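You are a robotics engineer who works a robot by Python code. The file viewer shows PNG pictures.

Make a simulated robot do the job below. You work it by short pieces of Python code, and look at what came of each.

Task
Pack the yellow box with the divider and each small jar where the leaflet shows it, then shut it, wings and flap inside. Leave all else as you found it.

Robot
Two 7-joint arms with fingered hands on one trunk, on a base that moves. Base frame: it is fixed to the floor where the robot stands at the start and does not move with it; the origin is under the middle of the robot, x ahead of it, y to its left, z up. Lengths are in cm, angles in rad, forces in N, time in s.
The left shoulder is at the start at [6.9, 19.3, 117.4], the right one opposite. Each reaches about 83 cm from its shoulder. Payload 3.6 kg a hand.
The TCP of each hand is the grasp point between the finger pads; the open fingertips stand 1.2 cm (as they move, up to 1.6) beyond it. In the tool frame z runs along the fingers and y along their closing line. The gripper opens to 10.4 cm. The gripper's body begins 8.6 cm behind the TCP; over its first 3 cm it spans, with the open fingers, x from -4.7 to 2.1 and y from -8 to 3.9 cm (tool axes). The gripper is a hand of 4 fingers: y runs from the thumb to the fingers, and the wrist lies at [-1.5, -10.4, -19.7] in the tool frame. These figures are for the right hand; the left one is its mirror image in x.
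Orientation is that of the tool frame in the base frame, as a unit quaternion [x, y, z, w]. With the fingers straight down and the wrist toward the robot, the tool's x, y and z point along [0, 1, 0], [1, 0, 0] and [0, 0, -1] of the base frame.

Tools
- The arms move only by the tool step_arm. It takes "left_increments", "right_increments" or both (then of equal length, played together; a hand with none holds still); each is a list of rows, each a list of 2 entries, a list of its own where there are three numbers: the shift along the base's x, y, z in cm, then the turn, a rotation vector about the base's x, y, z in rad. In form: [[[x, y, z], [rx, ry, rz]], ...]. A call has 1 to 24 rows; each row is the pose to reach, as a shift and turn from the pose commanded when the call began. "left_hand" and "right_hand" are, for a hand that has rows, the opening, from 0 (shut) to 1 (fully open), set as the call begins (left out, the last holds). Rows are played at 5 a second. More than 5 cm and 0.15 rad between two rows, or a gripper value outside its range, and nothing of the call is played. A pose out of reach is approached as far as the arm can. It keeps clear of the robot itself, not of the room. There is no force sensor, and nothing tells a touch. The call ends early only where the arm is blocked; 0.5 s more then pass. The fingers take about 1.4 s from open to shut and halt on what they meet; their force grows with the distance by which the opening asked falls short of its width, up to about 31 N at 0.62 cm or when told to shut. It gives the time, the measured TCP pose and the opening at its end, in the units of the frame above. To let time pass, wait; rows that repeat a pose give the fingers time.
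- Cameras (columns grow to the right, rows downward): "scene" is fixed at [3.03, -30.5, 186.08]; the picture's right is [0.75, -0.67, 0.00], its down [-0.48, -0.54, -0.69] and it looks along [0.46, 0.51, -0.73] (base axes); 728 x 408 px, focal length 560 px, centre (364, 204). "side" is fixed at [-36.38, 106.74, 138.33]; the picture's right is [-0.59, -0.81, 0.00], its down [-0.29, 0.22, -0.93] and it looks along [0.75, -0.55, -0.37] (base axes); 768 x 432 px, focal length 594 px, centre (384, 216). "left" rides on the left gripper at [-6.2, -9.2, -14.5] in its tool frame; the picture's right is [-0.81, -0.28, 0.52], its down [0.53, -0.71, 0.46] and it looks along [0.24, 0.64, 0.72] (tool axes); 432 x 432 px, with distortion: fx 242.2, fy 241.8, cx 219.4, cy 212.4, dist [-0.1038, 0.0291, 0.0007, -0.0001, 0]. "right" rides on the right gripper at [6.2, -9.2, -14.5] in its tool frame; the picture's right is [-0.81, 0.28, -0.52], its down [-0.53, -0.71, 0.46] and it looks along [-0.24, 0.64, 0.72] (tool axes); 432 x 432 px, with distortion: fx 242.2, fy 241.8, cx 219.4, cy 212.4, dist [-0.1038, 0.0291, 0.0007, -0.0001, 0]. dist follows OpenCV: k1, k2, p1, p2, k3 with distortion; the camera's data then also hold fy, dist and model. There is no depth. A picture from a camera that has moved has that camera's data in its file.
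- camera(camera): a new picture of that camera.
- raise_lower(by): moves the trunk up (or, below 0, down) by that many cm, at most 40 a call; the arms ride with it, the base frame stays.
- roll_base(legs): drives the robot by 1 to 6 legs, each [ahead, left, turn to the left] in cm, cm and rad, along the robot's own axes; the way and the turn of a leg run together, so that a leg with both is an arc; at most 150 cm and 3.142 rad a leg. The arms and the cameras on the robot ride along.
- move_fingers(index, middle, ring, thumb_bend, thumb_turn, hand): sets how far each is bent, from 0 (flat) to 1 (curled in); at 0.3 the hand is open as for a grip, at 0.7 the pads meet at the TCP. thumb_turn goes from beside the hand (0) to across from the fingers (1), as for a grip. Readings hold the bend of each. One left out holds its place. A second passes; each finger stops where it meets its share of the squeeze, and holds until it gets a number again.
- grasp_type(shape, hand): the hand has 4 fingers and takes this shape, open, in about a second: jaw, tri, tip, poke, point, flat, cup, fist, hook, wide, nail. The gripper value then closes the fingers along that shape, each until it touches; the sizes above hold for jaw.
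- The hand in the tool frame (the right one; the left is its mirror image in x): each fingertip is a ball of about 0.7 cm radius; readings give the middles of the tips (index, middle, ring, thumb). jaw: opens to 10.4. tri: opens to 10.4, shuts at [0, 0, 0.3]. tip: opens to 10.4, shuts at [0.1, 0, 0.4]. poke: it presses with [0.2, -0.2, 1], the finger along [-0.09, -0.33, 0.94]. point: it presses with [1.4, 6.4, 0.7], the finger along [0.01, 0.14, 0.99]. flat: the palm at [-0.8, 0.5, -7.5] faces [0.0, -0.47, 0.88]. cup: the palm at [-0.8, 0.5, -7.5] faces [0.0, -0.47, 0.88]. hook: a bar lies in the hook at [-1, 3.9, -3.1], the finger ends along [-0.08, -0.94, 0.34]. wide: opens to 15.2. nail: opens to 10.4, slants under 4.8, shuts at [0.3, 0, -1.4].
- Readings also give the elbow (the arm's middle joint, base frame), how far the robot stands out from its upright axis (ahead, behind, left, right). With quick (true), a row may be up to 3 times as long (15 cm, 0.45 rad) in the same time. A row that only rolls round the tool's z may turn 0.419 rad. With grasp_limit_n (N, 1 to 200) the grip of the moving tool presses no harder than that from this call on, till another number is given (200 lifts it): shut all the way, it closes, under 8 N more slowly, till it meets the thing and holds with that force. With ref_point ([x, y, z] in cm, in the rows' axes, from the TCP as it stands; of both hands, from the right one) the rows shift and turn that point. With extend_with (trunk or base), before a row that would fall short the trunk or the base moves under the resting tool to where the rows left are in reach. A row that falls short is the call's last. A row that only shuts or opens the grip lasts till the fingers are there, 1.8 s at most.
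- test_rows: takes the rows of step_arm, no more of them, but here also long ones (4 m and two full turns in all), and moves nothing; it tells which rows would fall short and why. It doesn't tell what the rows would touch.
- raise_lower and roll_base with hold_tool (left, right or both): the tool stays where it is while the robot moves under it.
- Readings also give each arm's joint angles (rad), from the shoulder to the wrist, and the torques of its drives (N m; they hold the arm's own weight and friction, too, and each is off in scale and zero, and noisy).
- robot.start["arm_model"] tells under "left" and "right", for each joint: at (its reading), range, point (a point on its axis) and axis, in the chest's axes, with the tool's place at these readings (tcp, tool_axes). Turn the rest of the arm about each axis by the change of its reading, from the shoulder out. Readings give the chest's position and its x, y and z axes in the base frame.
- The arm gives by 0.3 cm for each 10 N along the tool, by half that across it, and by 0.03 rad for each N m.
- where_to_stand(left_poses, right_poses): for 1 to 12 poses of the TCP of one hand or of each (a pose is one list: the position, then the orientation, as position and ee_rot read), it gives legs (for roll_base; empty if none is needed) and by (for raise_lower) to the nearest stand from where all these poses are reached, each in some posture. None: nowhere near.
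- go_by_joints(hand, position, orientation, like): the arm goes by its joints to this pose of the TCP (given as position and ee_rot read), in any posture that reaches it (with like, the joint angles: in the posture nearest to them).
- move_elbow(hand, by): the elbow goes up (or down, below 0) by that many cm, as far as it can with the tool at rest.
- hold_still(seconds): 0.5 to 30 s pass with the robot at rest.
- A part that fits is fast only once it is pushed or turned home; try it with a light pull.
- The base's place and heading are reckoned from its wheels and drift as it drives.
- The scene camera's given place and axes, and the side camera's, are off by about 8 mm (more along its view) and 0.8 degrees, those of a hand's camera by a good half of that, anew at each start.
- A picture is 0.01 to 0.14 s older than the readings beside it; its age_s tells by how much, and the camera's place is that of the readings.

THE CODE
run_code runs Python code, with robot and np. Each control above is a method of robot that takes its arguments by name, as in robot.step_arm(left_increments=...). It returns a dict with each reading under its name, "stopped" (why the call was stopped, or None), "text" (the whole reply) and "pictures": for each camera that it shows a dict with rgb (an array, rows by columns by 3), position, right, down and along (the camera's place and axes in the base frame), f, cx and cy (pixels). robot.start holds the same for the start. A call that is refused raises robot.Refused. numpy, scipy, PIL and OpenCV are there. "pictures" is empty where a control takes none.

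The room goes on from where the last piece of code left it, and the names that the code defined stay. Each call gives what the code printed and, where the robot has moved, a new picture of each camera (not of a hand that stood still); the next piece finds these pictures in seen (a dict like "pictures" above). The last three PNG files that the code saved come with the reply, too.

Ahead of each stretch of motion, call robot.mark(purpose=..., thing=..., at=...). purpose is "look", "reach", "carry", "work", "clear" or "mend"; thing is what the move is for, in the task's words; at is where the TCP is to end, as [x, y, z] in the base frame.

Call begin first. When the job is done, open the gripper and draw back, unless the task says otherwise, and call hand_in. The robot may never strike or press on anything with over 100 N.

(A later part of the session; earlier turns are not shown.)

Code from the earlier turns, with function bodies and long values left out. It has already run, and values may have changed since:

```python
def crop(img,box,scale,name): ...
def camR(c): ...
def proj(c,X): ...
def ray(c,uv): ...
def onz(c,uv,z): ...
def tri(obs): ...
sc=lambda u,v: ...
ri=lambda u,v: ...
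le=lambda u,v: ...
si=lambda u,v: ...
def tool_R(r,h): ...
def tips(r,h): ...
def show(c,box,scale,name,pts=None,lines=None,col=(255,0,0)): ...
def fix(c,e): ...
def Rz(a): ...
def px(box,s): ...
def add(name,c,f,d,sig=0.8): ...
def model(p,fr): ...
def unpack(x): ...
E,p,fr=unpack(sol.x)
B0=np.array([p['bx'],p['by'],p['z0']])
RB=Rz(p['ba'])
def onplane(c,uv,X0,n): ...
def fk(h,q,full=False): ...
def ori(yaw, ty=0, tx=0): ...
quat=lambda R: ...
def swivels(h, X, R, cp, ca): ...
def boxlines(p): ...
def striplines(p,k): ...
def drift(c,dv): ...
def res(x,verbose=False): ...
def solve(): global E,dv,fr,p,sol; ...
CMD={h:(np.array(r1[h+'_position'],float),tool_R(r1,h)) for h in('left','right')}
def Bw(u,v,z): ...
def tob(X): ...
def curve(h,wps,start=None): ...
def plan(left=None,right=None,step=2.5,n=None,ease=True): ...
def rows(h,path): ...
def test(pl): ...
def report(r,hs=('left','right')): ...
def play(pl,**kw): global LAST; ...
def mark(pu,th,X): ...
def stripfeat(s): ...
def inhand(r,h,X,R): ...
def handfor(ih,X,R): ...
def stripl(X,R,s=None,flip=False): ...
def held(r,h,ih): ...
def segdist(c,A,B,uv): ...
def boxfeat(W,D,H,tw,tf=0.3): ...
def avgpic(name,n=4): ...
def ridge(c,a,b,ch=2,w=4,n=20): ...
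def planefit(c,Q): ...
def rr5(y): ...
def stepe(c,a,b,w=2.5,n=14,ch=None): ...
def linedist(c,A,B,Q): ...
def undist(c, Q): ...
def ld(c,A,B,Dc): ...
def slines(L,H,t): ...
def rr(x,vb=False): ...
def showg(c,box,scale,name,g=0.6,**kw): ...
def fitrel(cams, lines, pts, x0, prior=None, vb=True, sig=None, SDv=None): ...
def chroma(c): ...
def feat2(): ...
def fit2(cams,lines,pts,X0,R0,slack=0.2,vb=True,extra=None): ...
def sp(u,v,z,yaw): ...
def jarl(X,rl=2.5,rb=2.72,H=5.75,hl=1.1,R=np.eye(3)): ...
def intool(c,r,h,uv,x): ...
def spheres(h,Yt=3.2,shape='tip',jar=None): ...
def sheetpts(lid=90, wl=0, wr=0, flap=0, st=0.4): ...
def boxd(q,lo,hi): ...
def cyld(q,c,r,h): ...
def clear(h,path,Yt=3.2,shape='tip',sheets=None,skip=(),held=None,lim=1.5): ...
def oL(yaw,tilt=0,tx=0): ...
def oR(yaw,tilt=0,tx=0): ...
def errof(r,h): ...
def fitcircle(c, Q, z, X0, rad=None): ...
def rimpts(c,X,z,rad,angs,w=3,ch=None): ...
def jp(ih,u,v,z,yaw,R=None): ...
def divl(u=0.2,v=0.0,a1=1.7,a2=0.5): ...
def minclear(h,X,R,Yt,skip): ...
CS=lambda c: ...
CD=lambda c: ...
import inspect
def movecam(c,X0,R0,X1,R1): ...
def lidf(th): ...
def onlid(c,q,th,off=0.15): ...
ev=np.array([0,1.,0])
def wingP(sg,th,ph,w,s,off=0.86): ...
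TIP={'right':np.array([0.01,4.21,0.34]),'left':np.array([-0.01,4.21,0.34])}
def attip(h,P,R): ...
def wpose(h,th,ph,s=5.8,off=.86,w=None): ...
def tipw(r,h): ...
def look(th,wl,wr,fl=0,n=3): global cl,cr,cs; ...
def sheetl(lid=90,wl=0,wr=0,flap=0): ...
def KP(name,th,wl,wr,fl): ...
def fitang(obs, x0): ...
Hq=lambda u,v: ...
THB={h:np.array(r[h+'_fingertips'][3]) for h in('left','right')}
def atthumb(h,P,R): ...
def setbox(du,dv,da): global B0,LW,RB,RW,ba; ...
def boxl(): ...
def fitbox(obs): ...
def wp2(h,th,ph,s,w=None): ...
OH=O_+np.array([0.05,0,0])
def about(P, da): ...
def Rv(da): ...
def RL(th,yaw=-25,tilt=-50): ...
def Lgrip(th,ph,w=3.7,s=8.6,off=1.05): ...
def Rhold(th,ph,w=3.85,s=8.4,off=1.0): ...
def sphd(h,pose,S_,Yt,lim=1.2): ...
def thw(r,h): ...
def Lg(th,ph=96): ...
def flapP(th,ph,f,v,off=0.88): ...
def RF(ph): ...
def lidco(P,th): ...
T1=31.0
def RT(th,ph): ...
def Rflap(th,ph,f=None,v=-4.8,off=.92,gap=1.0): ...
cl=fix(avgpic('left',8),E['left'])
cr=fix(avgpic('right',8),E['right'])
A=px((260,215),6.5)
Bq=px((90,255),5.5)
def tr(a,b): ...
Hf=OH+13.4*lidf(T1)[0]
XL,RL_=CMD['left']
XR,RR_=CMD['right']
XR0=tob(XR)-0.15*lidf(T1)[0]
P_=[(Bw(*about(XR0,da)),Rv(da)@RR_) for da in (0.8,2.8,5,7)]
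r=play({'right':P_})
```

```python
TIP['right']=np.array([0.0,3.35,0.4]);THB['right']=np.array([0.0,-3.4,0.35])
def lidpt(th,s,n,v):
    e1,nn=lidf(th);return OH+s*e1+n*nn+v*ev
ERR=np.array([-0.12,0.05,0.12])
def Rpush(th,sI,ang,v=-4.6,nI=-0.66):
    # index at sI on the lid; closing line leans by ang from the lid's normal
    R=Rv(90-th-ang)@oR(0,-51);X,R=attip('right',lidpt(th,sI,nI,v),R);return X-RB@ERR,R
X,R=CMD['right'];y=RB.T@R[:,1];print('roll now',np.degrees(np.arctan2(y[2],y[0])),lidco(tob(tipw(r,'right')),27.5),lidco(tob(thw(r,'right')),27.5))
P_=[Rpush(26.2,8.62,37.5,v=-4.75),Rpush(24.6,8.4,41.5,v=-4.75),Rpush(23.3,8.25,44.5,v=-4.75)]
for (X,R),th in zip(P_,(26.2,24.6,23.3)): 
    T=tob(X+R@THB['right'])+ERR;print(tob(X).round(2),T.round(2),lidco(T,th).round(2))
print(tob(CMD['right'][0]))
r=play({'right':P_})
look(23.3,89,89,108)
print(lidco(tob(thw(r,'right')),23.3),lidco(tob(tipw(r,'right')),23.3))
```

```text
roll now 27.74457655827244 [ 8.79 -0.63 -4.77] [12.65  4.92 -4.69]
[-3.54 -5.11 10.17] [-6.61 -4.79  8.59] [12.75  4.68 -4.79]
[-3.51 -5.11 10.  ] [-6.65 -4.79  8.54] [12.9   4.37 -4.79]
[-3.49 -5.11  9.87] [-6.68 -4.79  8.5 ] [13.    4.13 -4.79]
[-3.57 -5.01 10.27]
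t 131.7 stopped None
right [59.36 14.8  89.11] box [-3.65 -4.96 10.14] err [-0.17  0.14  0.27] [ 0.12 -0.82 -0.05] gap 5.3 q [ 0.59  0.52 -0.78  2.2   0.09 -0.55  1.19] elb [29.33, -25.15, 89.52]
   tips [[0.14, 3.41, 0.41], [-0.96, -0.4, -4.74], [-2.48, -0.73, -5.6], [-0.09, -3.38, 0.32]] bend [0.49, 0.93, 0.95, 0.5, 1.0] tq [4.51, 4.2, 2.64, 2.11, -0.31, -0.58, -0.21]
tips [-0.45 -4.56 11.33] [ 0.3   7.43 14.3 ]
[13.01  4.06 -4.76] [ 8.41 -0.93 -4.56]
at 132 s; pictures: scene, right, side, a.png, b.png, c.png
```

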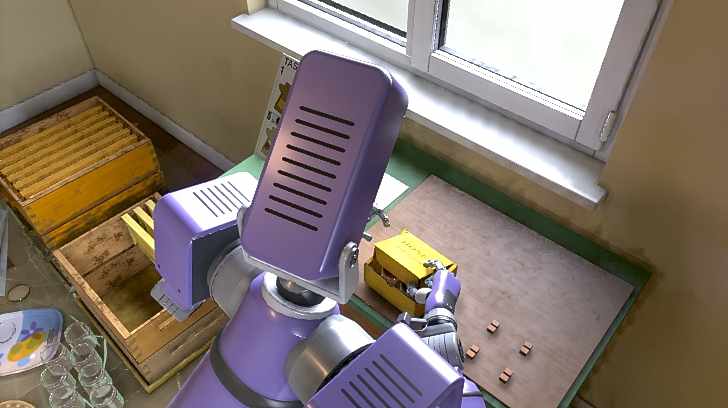

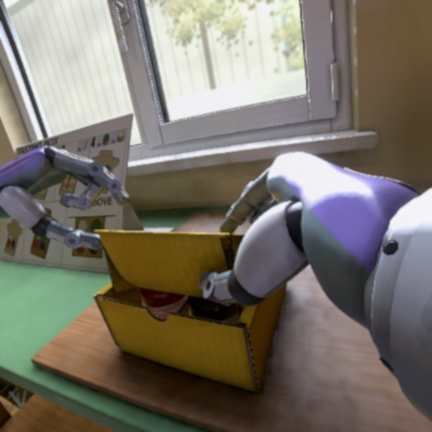

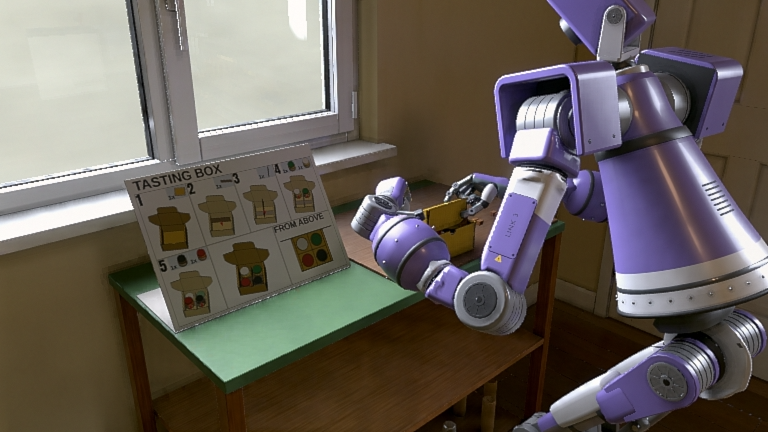

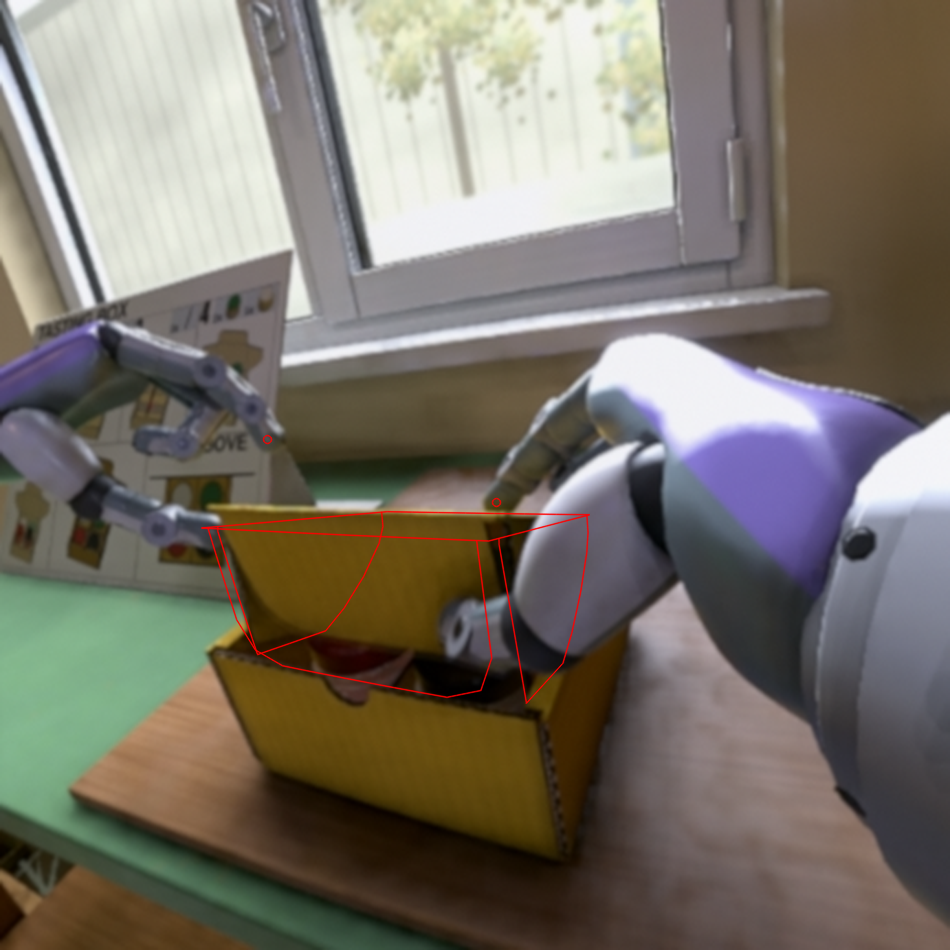

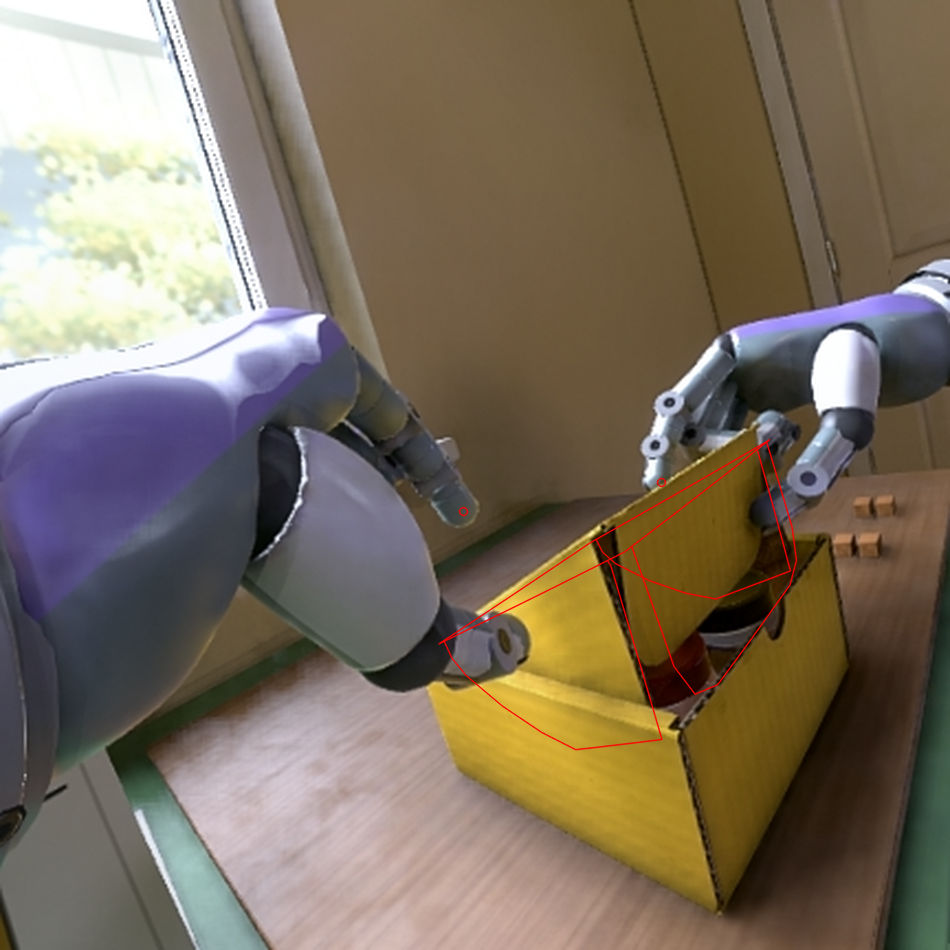

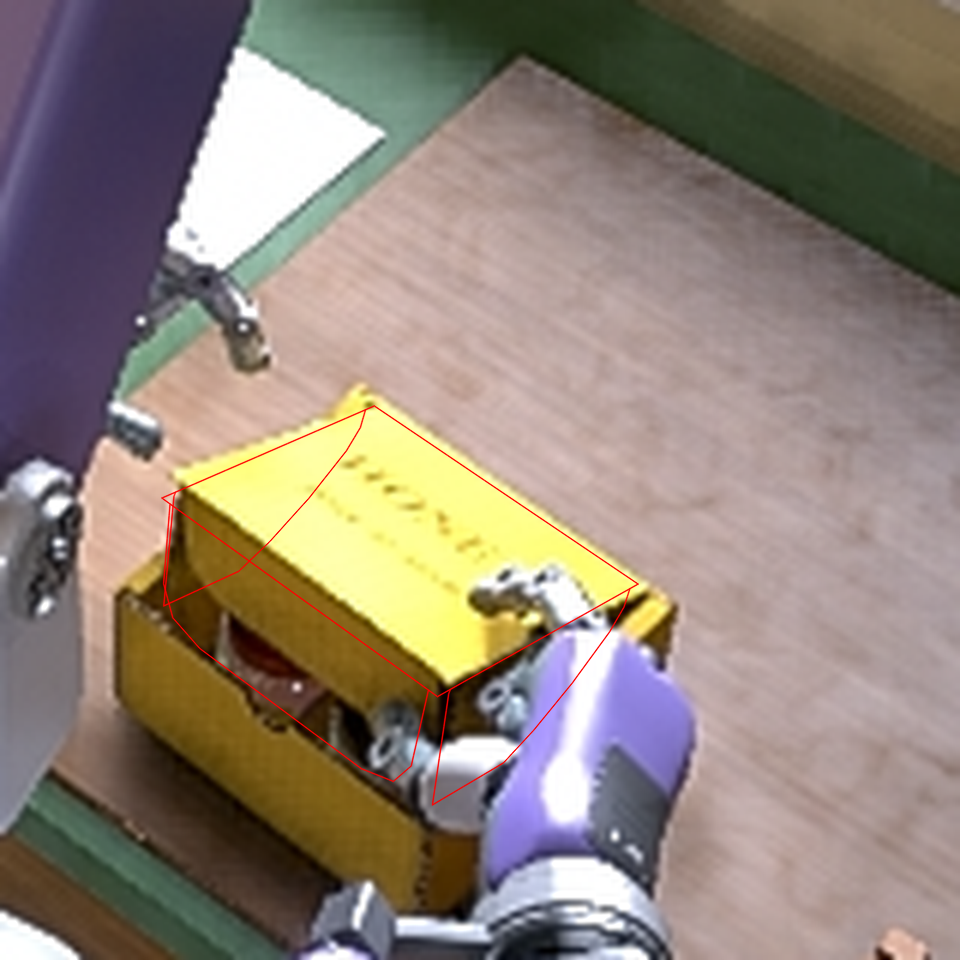

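```python
r2=robot.camera(camera='right')
print(r2['text'])
cl=fix(avgpic('left',8),E['left']);cr=fix(avgpic('right',8),E['right'])
showg(cl,(250,180,400,350),6,'a.png',g=.5)
showg(cr,(85,215,275,375),5,'b.png',g=.5)
cs=CS(avgpic('scene',8));showg(cs,(355,220,465,330),8.5,'c.png',g=.7)
```

```text
taken
at 132 s; pictures: a.png, b.png, c.png
```

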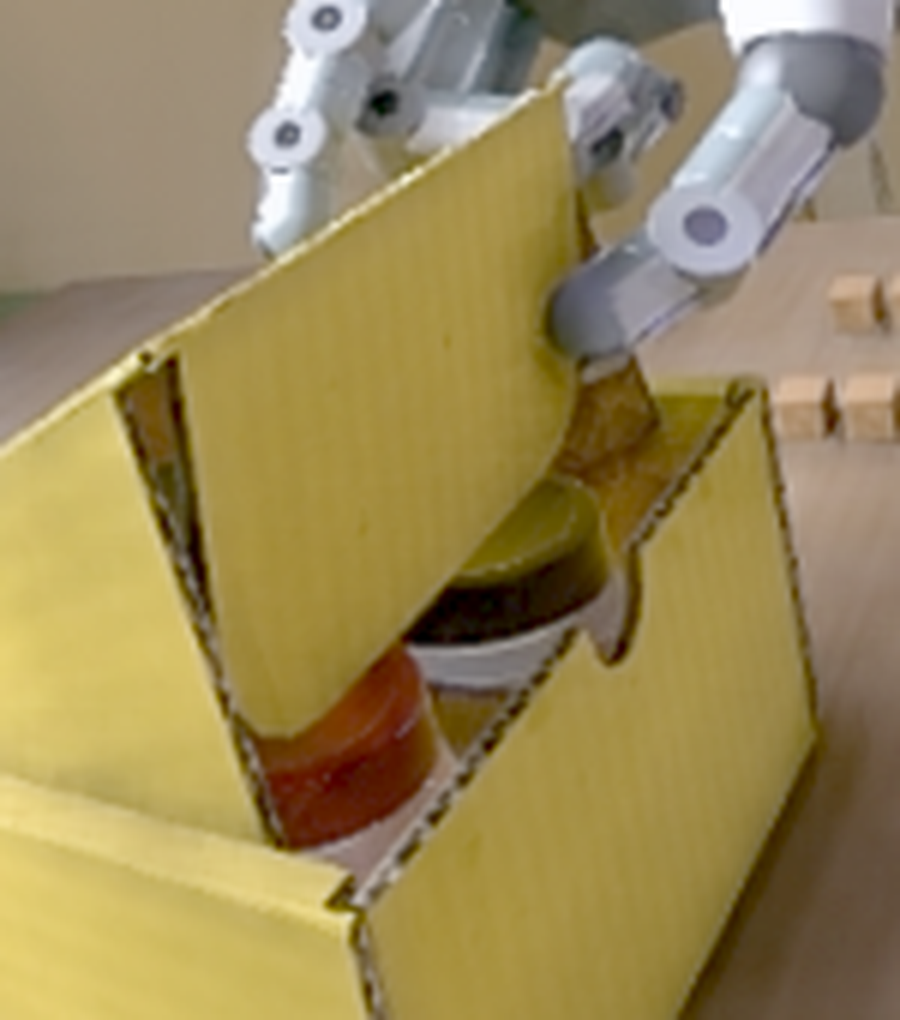

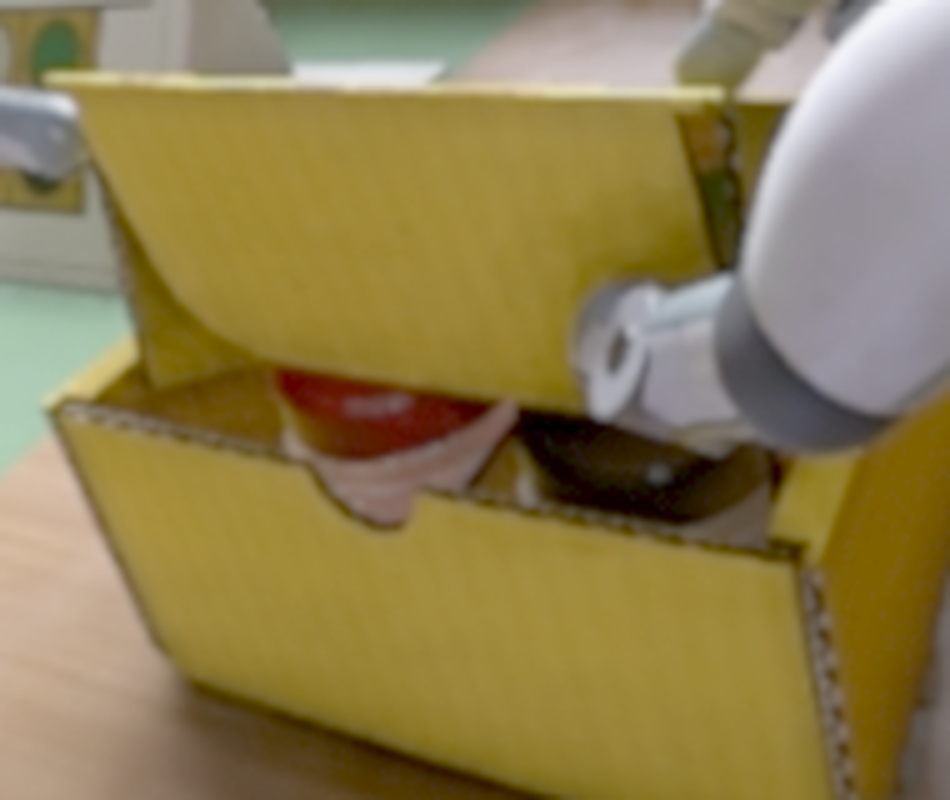

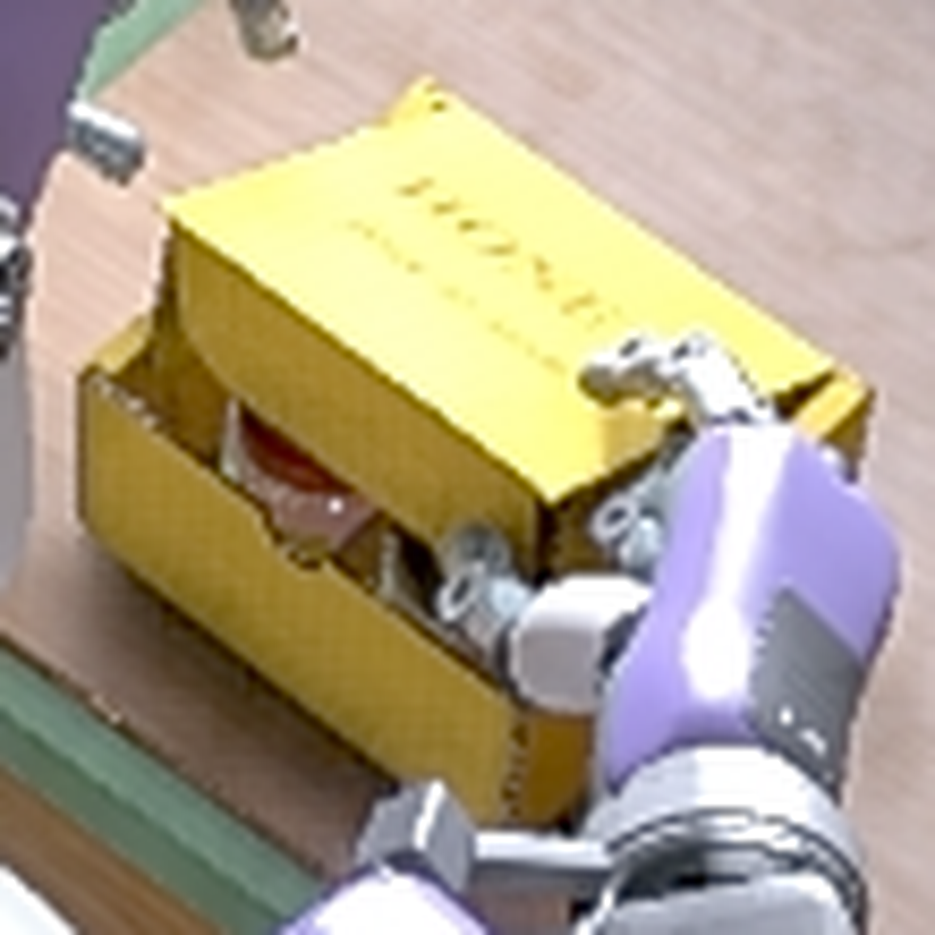

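```python
showg(cl,(305,270,365,330),15,'a.png',g=.4)
showg(cr,(135,280,215,330),12,'b.png',g=.4)
A=px((250,180),6);Bq=px((85,215),5)
for nm,a,b in (('lidL',A(140,358),Bq(48,78)),('lidR',A(565,82),Bq(722,95)),('boxFL',A(362,912),Bq(55,412)),('boxFR',A(762,390),Bq(803,560)),('notchL',A(578,632),Bq(310,468)),('notchR',A(640,548),Bq(440,497)),('notchB',A(612,660),Bq(390,526))):
    o=tri([(cl,a),(cr,b)]);print(nm,tob(o[0]).round(2),o[1])
```

```text
lidL [-4.81  6.33 13.15] [array([0.5, 0.8]), array([ 0. , -0.7])]
lidR [-4.88 -6.83 13.06] [array([0.1, 0.1]), array([-0. , -0.2])]
boxFL [-6.63  7.21  6.96] [array([1.2, 1.1]), array([ 0.4, -1. ])]
boxFR [-6.81 -7.69  6.92] [array([-0.2, -0.1]), array([-0.1,  0.3])]
notchL [-6.66  0.92  6.9 ] [array([0.7, 0.6]), array([ 0.3, -0.9])]
notchR [-6.66 -1.68  6.84] [array([0.7, 0.6]), array([ 0.3, -1. ])]
notchB [-6.53 -0.27  5.76] [array([0.7, 0.5]), array([ 0.2, -0.8])]
at 132 s; pictures: a.png, b.png
```

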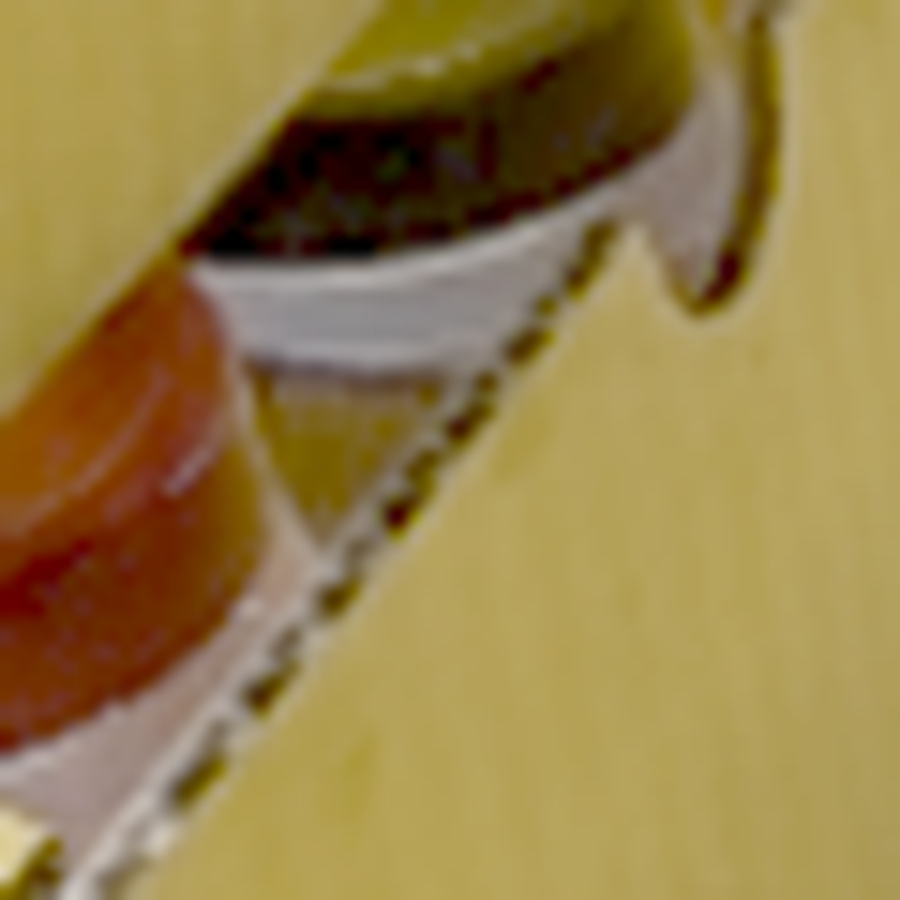

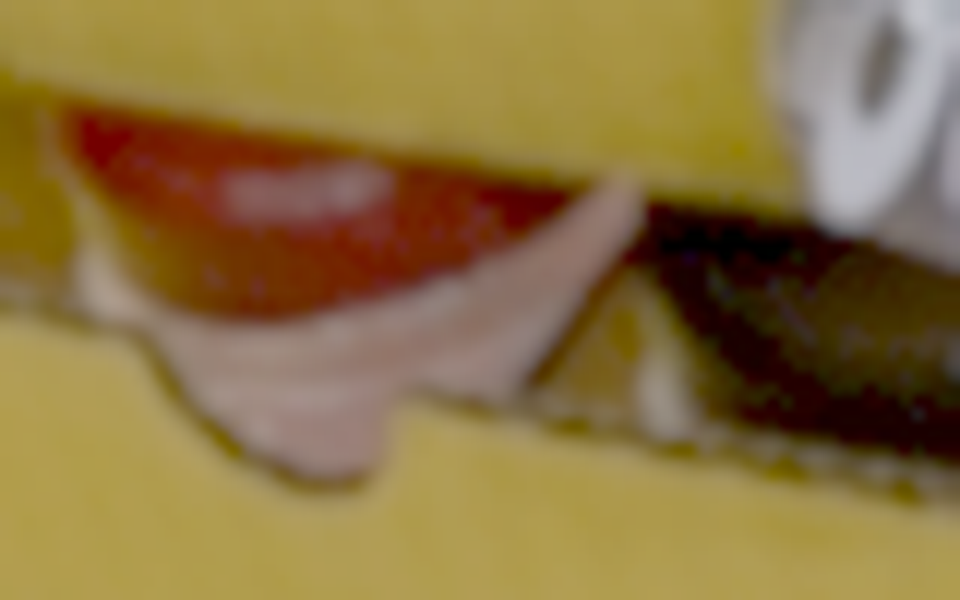

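```python
A=px((305,270),15);Bq=px((135,280),12)
for z in (4.55,4.7,4.85):
    print(z,'L',[tob(onz(cl,A(*q),B0[2]+z))[:2].round(2) for q in ((260,374),(350,382),(440,385))],'R',[tob(onz(cr,Bq(*q),B0[2]+z))[:2].round(2) for q in ((632,245),(585,310),(535,378))])
for c,Q,z in ((cr,[Bq(*q) for q in ((100,240),(170,305),(250,322),(350,308),(450,278),(530,235))],5.1),):
    print(fitcircle(c,Q,B0[2]+z,Bw(-2.5,3,0),2.5), tob(np.r_[fitcircle(c,Q,B0[2]+z,Bw(-2.5,3,0),2.5)[0][:2],0]))
Q=[A(*q) for q in ((200,257),(330,262),(450,245),(560,205),(650,150),(695,95))]
s_=fitcircle(cl,Q,B0[2]+5.05,Bw(-2.9,-3.2,0),2.5);print(s_,tob(np.r_[s_[0][:2],0]))
```

```text
4.55 L [array([-3.27, -0.66]), array([-3.86, -0.73]), array([-4.41, -0.85])] R [array([-2.71, -0.22]), array([-3.49, -0.22]), array([-4.27, -0.21])]
4.7 L [array([-3.4 , -0.45]), array([-3.99, -0.51]), array([-4.53, -0.63])] R [array([-2.86, -0.34]), array([-3.64, -0.34]), array([-4.4 , -0.33])]
4.85 L [array([-3.53, -0.23]), array([-4.11, -0.3 ]), array([-4.65, -0.41])] R [array([-3.02, -0.47]), array([-3.78, -0.46]), array([-4.54, -0.45])]
(array([60.16, 22.33,  2.5 ]), np.float64(0.018805181096849106)) [ -2.25   2.48 -78.97]
(array([60.32, 16.22,  2.5 ]), np.float64(0.01911251017192746)) [ -2.58  -3.62 -78.97]
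at 132 s; pictures: none, as the robot has not moved
```

```python
def jac(h,r,tip):
    q=np.array(r[h+'_joint angles']);ca=np.array(r['chest axes']).T;J=[]
    for i in range(7):
        dq=np.zeros(7);dq[i]=1e-4;a=fk(h,q+dq);b=fk(h,q-dq)
        J.append(ca@((a[0]+a[1]@tip)-(b[0]+b[1]@tip))/2e-4/100)
    return np.array(J)
J=jac('right',r,np.array([0,3.4,.4]));print(J.round(3))
tq=np.array(r['right_joint torques'])
for base in ([5.27,2.4,3.52,5.03,-.44,.47,-.04],[6.92,1.8,4.43,4.58,-.62,.64,-.09],[7.43,1.48,3.2,4.89,-.04,.96,0]):
    W=np.array([1,1,1,1,3,3,5.])
    F=np.linalg.lstsq(J*W[:,None],(tq-base)*W,rcond=None)[0];print('force by hand',(RB.T@F).round(1),(J@F-(tq-base)).round(2))
```

```text
[[ 0.27  0.    0.38]
 [ 0.03 -0.31 -0.27]
 [ 0.36 -0.3   0.21]
 [-0.18  0.14  0.47]
 [-0.09  0.07 -0.03]
 [-0.03  0.09  0.23]
 [ 0.01 -0.    0.02]]
force by hand [ 2.1  0.7 -5.1] [-0.63 -0.64  0.28  0.25 -0.12 -0.09  0.09]
force by hand [-3.1 -1.8 -5.3] [-0.38 -0.44  0.24  0.21 -0.05 -0.07  0.01]
force by hand [-2.5 -4.9 -5.3] [ 0.33  0.19  0.19 -0.03  0.24 -0.04  0.11]
at 132 s; pictures: none, as the robot has not moved
```

```python
mark('work','lid of the yellow box',Bw(-5,-4.7,8.4))
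r=robot.move_fingers(thumb_bend=0.53,hand='right');report(r,['right'])
THB['right']=np.array(r['right_fingertips'][3]);print(THB['right'],lidco(tob(thw(r,'right')),26.8),lidco(tob(tipw(r,'right')),26.8))
I0=tob(CMD['right'][0]+CMD['right'][1]@TIP['right'])
def Rroll(I,roll):
    return attip('right',I,Rv(roll)@oR(0,-51))
P_=[Rroll(about(I0,da),ro) for da,ro in ((0.3,18.5),(1.2,15),(2.4,13),(3.6,12.5),(3.6,12.5))]
for X,R in P_: print(tob(X+R@THB['right']).round(2))
r=play({'right':P_})
look(26.8,89,89,107)
print(lidco(tob(thw(r,'right')),26.8),lidco(tob(tipw(r,'right')),26.8))
def force(r,h='right',base=[6.5,1.9,3.7,4.8,-.35,.7,-.04]):
    J=jac(h,r,np.array([0,3.4,.4]));W=np.array([1,1,1,1,3,3,5.]);F=np.linalg.lstsq(J*W[:,None],(np.array(r[h+'_joint torques'])-base)*W,rcond=None)[0];print('force by hand',(RB.T@F).round(1))
force(r)
```

```text
t 132.9 stopped None
right [59.47 14.72 89.08] box [-3.55 -5.05 10.11] err [-0.06  0.06  0.24] [ 0.22 -0.46 -0.22] gap 4.64 q [ 0.59  0.52 -0.78  2.2   0.1  -0.55  1.19] elb [29.33, -25.15, 89.52]
   tips [[0.23, 3.41, 0.4], [-0.95, -0.41, -5.08], [-2.48, -0.63, -5.9], [-0.05, -2.72, 0.32]] bend [0.49, 0.96, 0.98, 0.54, 1.0] tq [4.49, 3.53, 2.76, 2.96, -0.3, -0.09, -0.09]
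[-0.05 -2.72  0.32] [12.24  4.29 -4.82] [ 8.39 -0.48 -4.61]
[-6.08 -4.89  8.95]
[-6.24 -4.89  9.19]
[-6.36 -4.89  9.24]
[-6.45 -4.89  9.14]
[-6.45 -4.89  9.14]
t 134.5 stopped None
right [59.21 14.62 89.4 ] box [-3.82 -5.13 10.43] err [ 0.03 -0.01  0.47] [ 0.46 -1.   -0.36] gap 4.87 q [ 0.67  0.54 -0.81  2.23  0.23 -0.72  1.26] elb [32.12, -25.71, 90.71]
   tips [[0.28, 3.72, 0.39], [-0.95, -0.41, -5.08], [-2.48, -0.63, -5.9], [0.02, -2.69, 0.18]] bend [0.47, 0.96, 0.98, 0.52, 1.0] tq [3.84, 3.98, 1.38, 1.28, 0.06, -0.86, -0.15]
tips [-0.19 -4.67 11.27] [ 0.29  7.41 14.31]
[13.03  3.72 -4.95] [ 8.19 -0.48 -4.67]
force by hand [ 0.1  1.  -7.8]
at 135 s; pictures: scene, right, side, a.png, b.png, c.png
```

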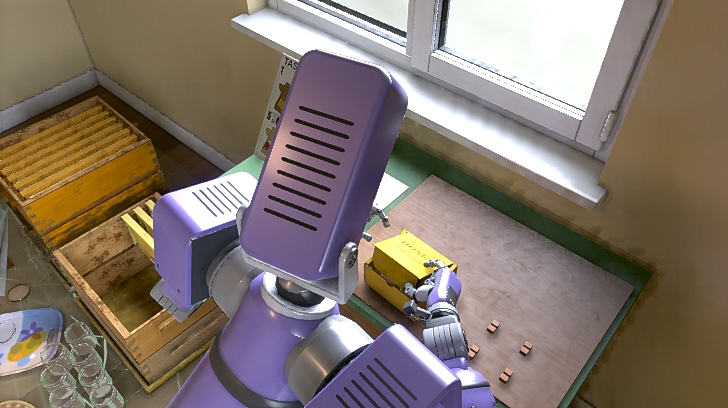

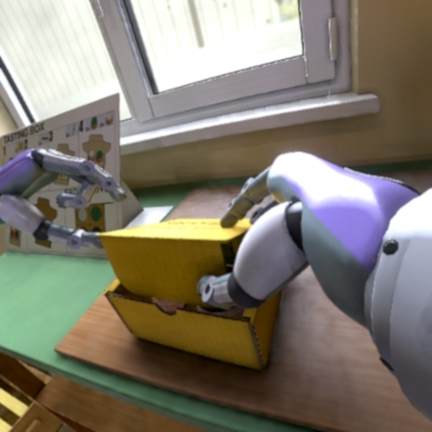

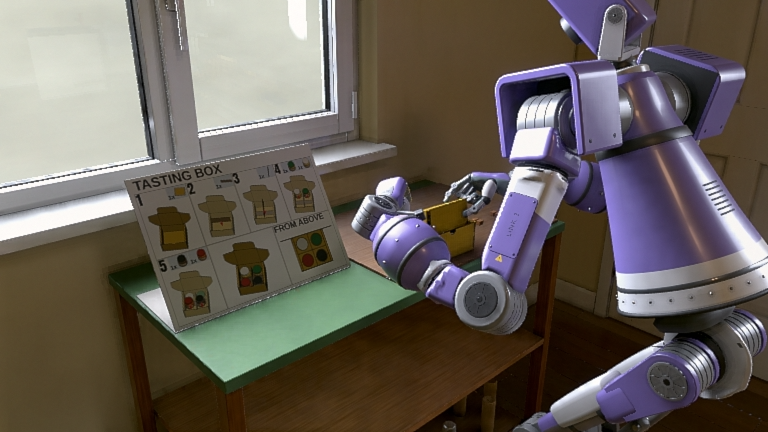

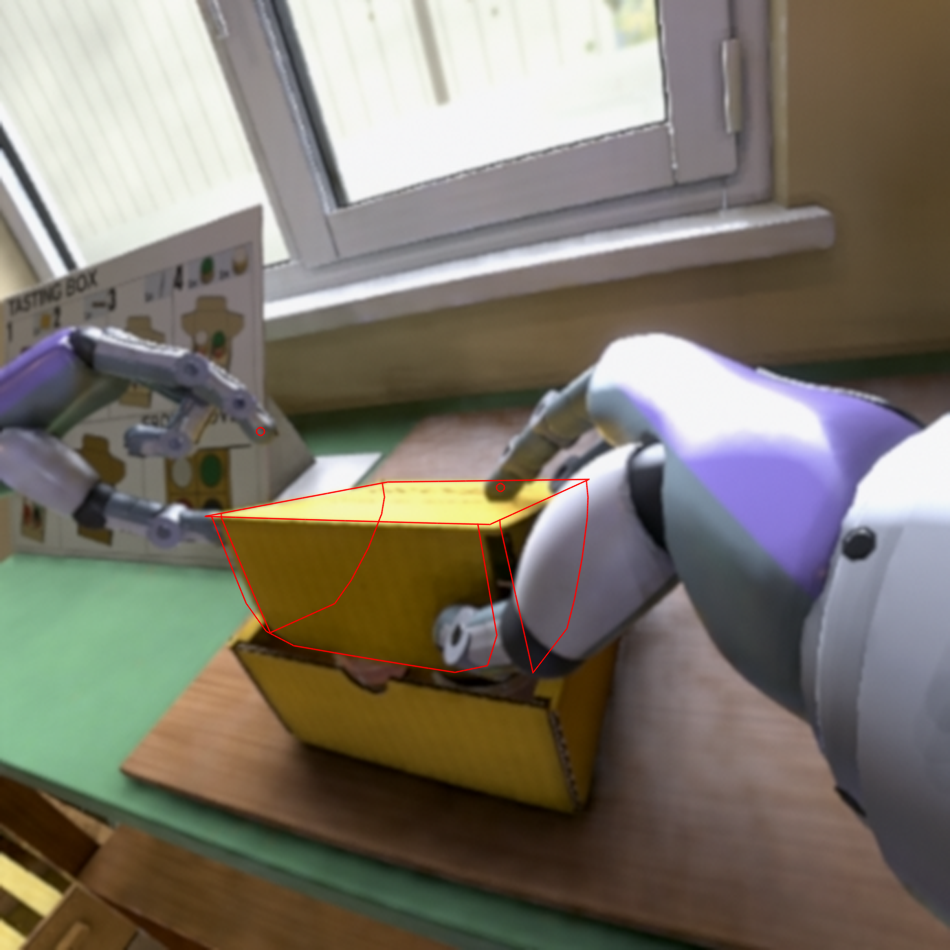

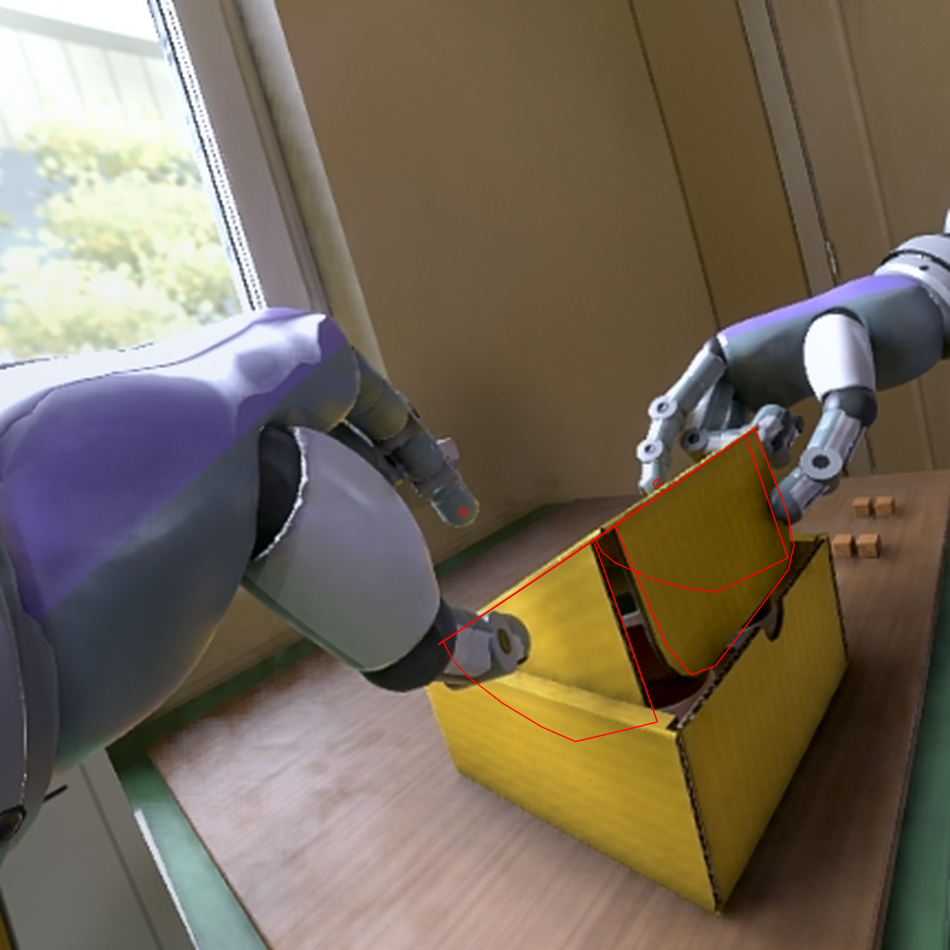

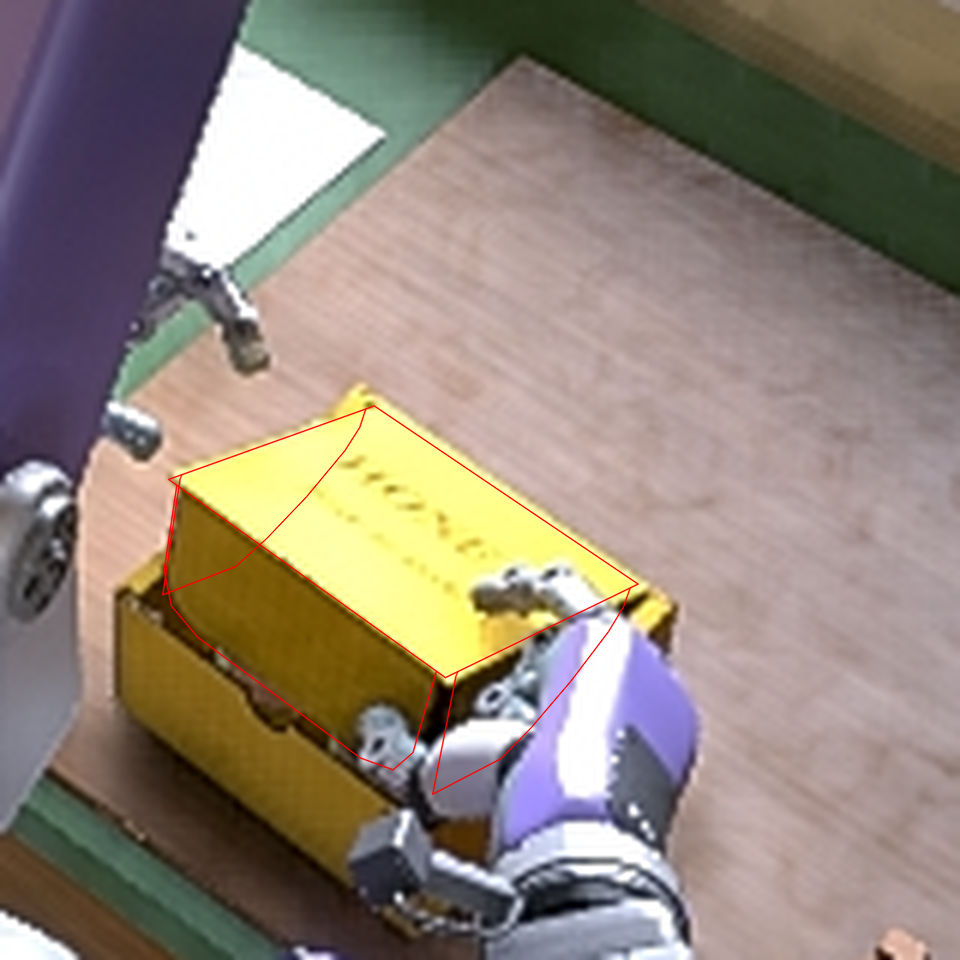

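```python
LP=oL(-25,-28)
THC=np.array([0.0,-0.78,0.3])
def Lpress(th,s=11.7,v=2.8,n=-0.72): 
    return (Bw(*lidpt(th,s,n,v))-LP@THC-RB@[-0.03,0.12,0.18],LP)
H0=Lpress(26.5,n=-1.8)
pa=plan(left=[(Bw(-1.8,8.6,16.0),Rv(28)@oL(-25,-43)),(Bw(-2.2,5.2,16.2),Rv(8)@oL(-25,-32)),H0],step=2.2)
S_=sheetpts(26.5,89,89,107);print(len(pa['left']),tob(H0[0]))
clear('left',pa['left'][:3],Yt=2.5,sheets=S_,lim=3);clear('left',pa['left'][3:],Yt=1.2,sheets=S_,lim=3)
sphd('left',Lpress(26.5),S_,0.78);sphd('left',Lpress(0),sheetpts(0,89,89,90),0.78)
test({'left':pa['left']+[Lpress(26),Lpress(13),Lpress(0)]})
```

```text
10 [-1.97  2.48 14.07]
left {'lid': (2.23, 'ttip', 0), 'flap': (2.94, 'ttip', 2), 'wingL': (2.2, 'ttip', 0)}
left {'lid': (0.4, 'ttip', 6), 'flap': (0.96, 'ttip', 6), 'wingL': (2.1, 'ttip', 3)}
left {'itip-lid': 0.33, 'ttip-lid': -0.51, 'ttip-flap': 0.76, 'tIP-lid': 0.57, 'tIP-flap': 0.65}
left {'itip-lid': -0.29, 'iDIP-lid': 0.83, 'ttip-lid': -0.49, 'ttip-flap': 0.68, 'tIP-lid': 0.97}
every row is in reach
left fingertips at the last pose, as now bent (base frame): [[60.7, 21.2, 86.7], [59.1, 25.3, 90.9], [59.4, 27.1, 90.9], [55.8, 23.1, 86.8]]
at 135 s; pictures: scene, side
```

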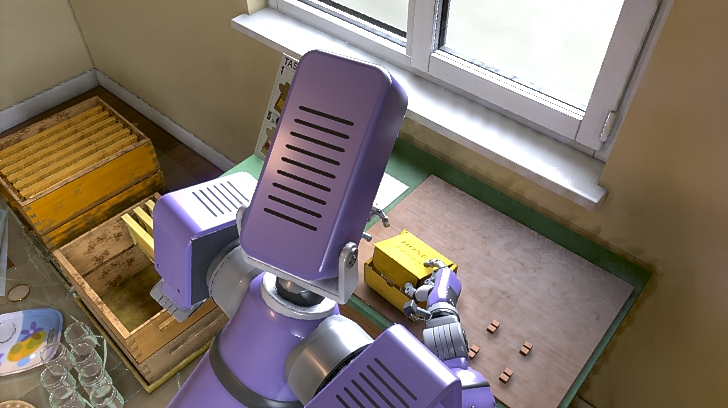

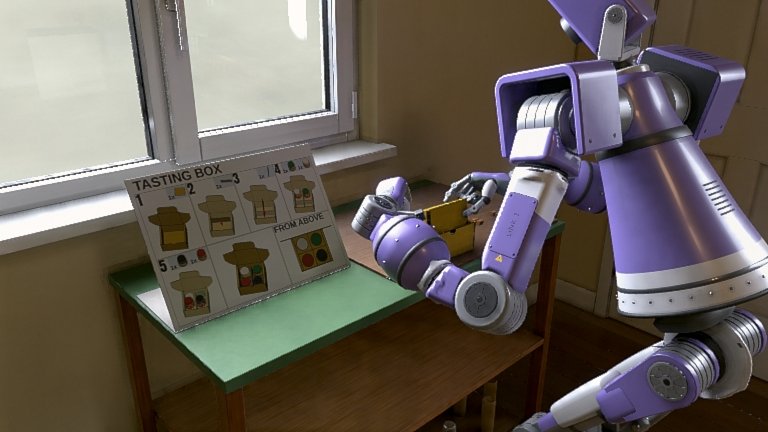

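```python
mark('reach','lid of the yellow box',Lpress(26.5)[0])
r=play(pa,left_hand=0)
bl=np.array(r['left_joint torques']);THC=np.array(r['left_fingertips'][3]);print(THC)
mark('work','lid of the yellow box',Lpress(0)[0])
r=play({'left':[Lpress(26.5,n=-1.1),Lpress(26),Lpress(25),Lpress(24.3),Lpress(24.3)]})
def force(r,h='right',base=[6.5,1.9,3.7,4.8,-.35,.7,-.04],tip=[0,3.4,.4]):
    J=jac(h,r,np.array(tip));W=np.array([1,1,1,1,3,3,5.]);F=np.linalg.lstsq(J*W[:,None],(np.array(r[h+'_joint torques'])-base)*W,rcond=None)[0];print(h,'force by hand',(RB.T@F).round(1))
force(r);force(r,'left',bl,[0,0,.4])
report(r,['right'])
look(24.3,89,89,107)
print(lidco(tob(thw(r,'left')),24.3),lidco(tob(tipw(r,'right')),24.3))
```

```text
t 137.9 stopped None
left [60.44 22.45 93.31] box [-1.96  2.58 14.34] err [0.   0.1  0.27] [-0.13 -0.18  0.06] gap 0.0 q [ 0.72  0.87 -0.19  2.23  1.22 -1.27  0.51] elb [32.16, 50.95, 98.19]
   tips [[-0.14, 0.27, 0.44], [0.89, -0.48, -5.01], [2.53, -0.71, -5.79], [0.41, -0.74, 0.35]] bend [0.7, 0.95, 0.97, 0.7, 1.0] tq [5.88, 5.34, 4.19, 2.85, 0.17, 0.71, 0.01]
[ 0.41 -0.74  0.35]
t 139.6 stopped None
left [59.85 22.2  92.34] box [-2.57  2.38 13.37] err [0.26 0.21 0.43] [ 0.04 -0.61  0.15] gap 0.0 q [ 0.67  0.87 -0.18  2.25  1.2  -1.24  0.51] elb [31.36, 50.75, 97.95]
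   tips [[-0.15, 0.55, 0.44], [0.81, -0.36, -4.85], [2.4, -0.67, -5.64], [0.5, -0.46, 0.19]] bend [0.68, 0.94, 0.95, 0.7, 1.0] tq [3.49, 5.05, 1.74, 2.69, 0.52, -0.15, -0.01]
right force by hand [ 0.3  0.9 -6.8]
left force by hand [-2.6 -1.8 -5.2]
t 139.6 stopped None
right [59.15 14.69 89.32] box [-3.87 -5.05 10.35] err [-0.03  0.06  0.39] [ 0.32 -0.89 -0.05] gap 4.72 q [ 0.67  0.54 -0.81  2.23  0.23 -0.73  1.26] elb [31.86, -25.48, 90.57]
   tips [[0.28, 3.72, 0.39], [-0.95, -0.41, -5.08], [-2.48, -0.63, -5.9], [0.08, -2.49, 0.19]] bend [0.47, 0.96, 0.98, 0.55, 1.0] tq [4.4, 3.53, 1.81, 1.9, 0.01, -0.78, -0.08]
tips [-0.24 -4.58 11.19] [-2.21  1.84 13.05]
[11.26 -1.29  2.89] [ 8.17 -0.74 -4.58]
at 140 s; pictures: scene, left, side, a.png, b.png, c.png
```

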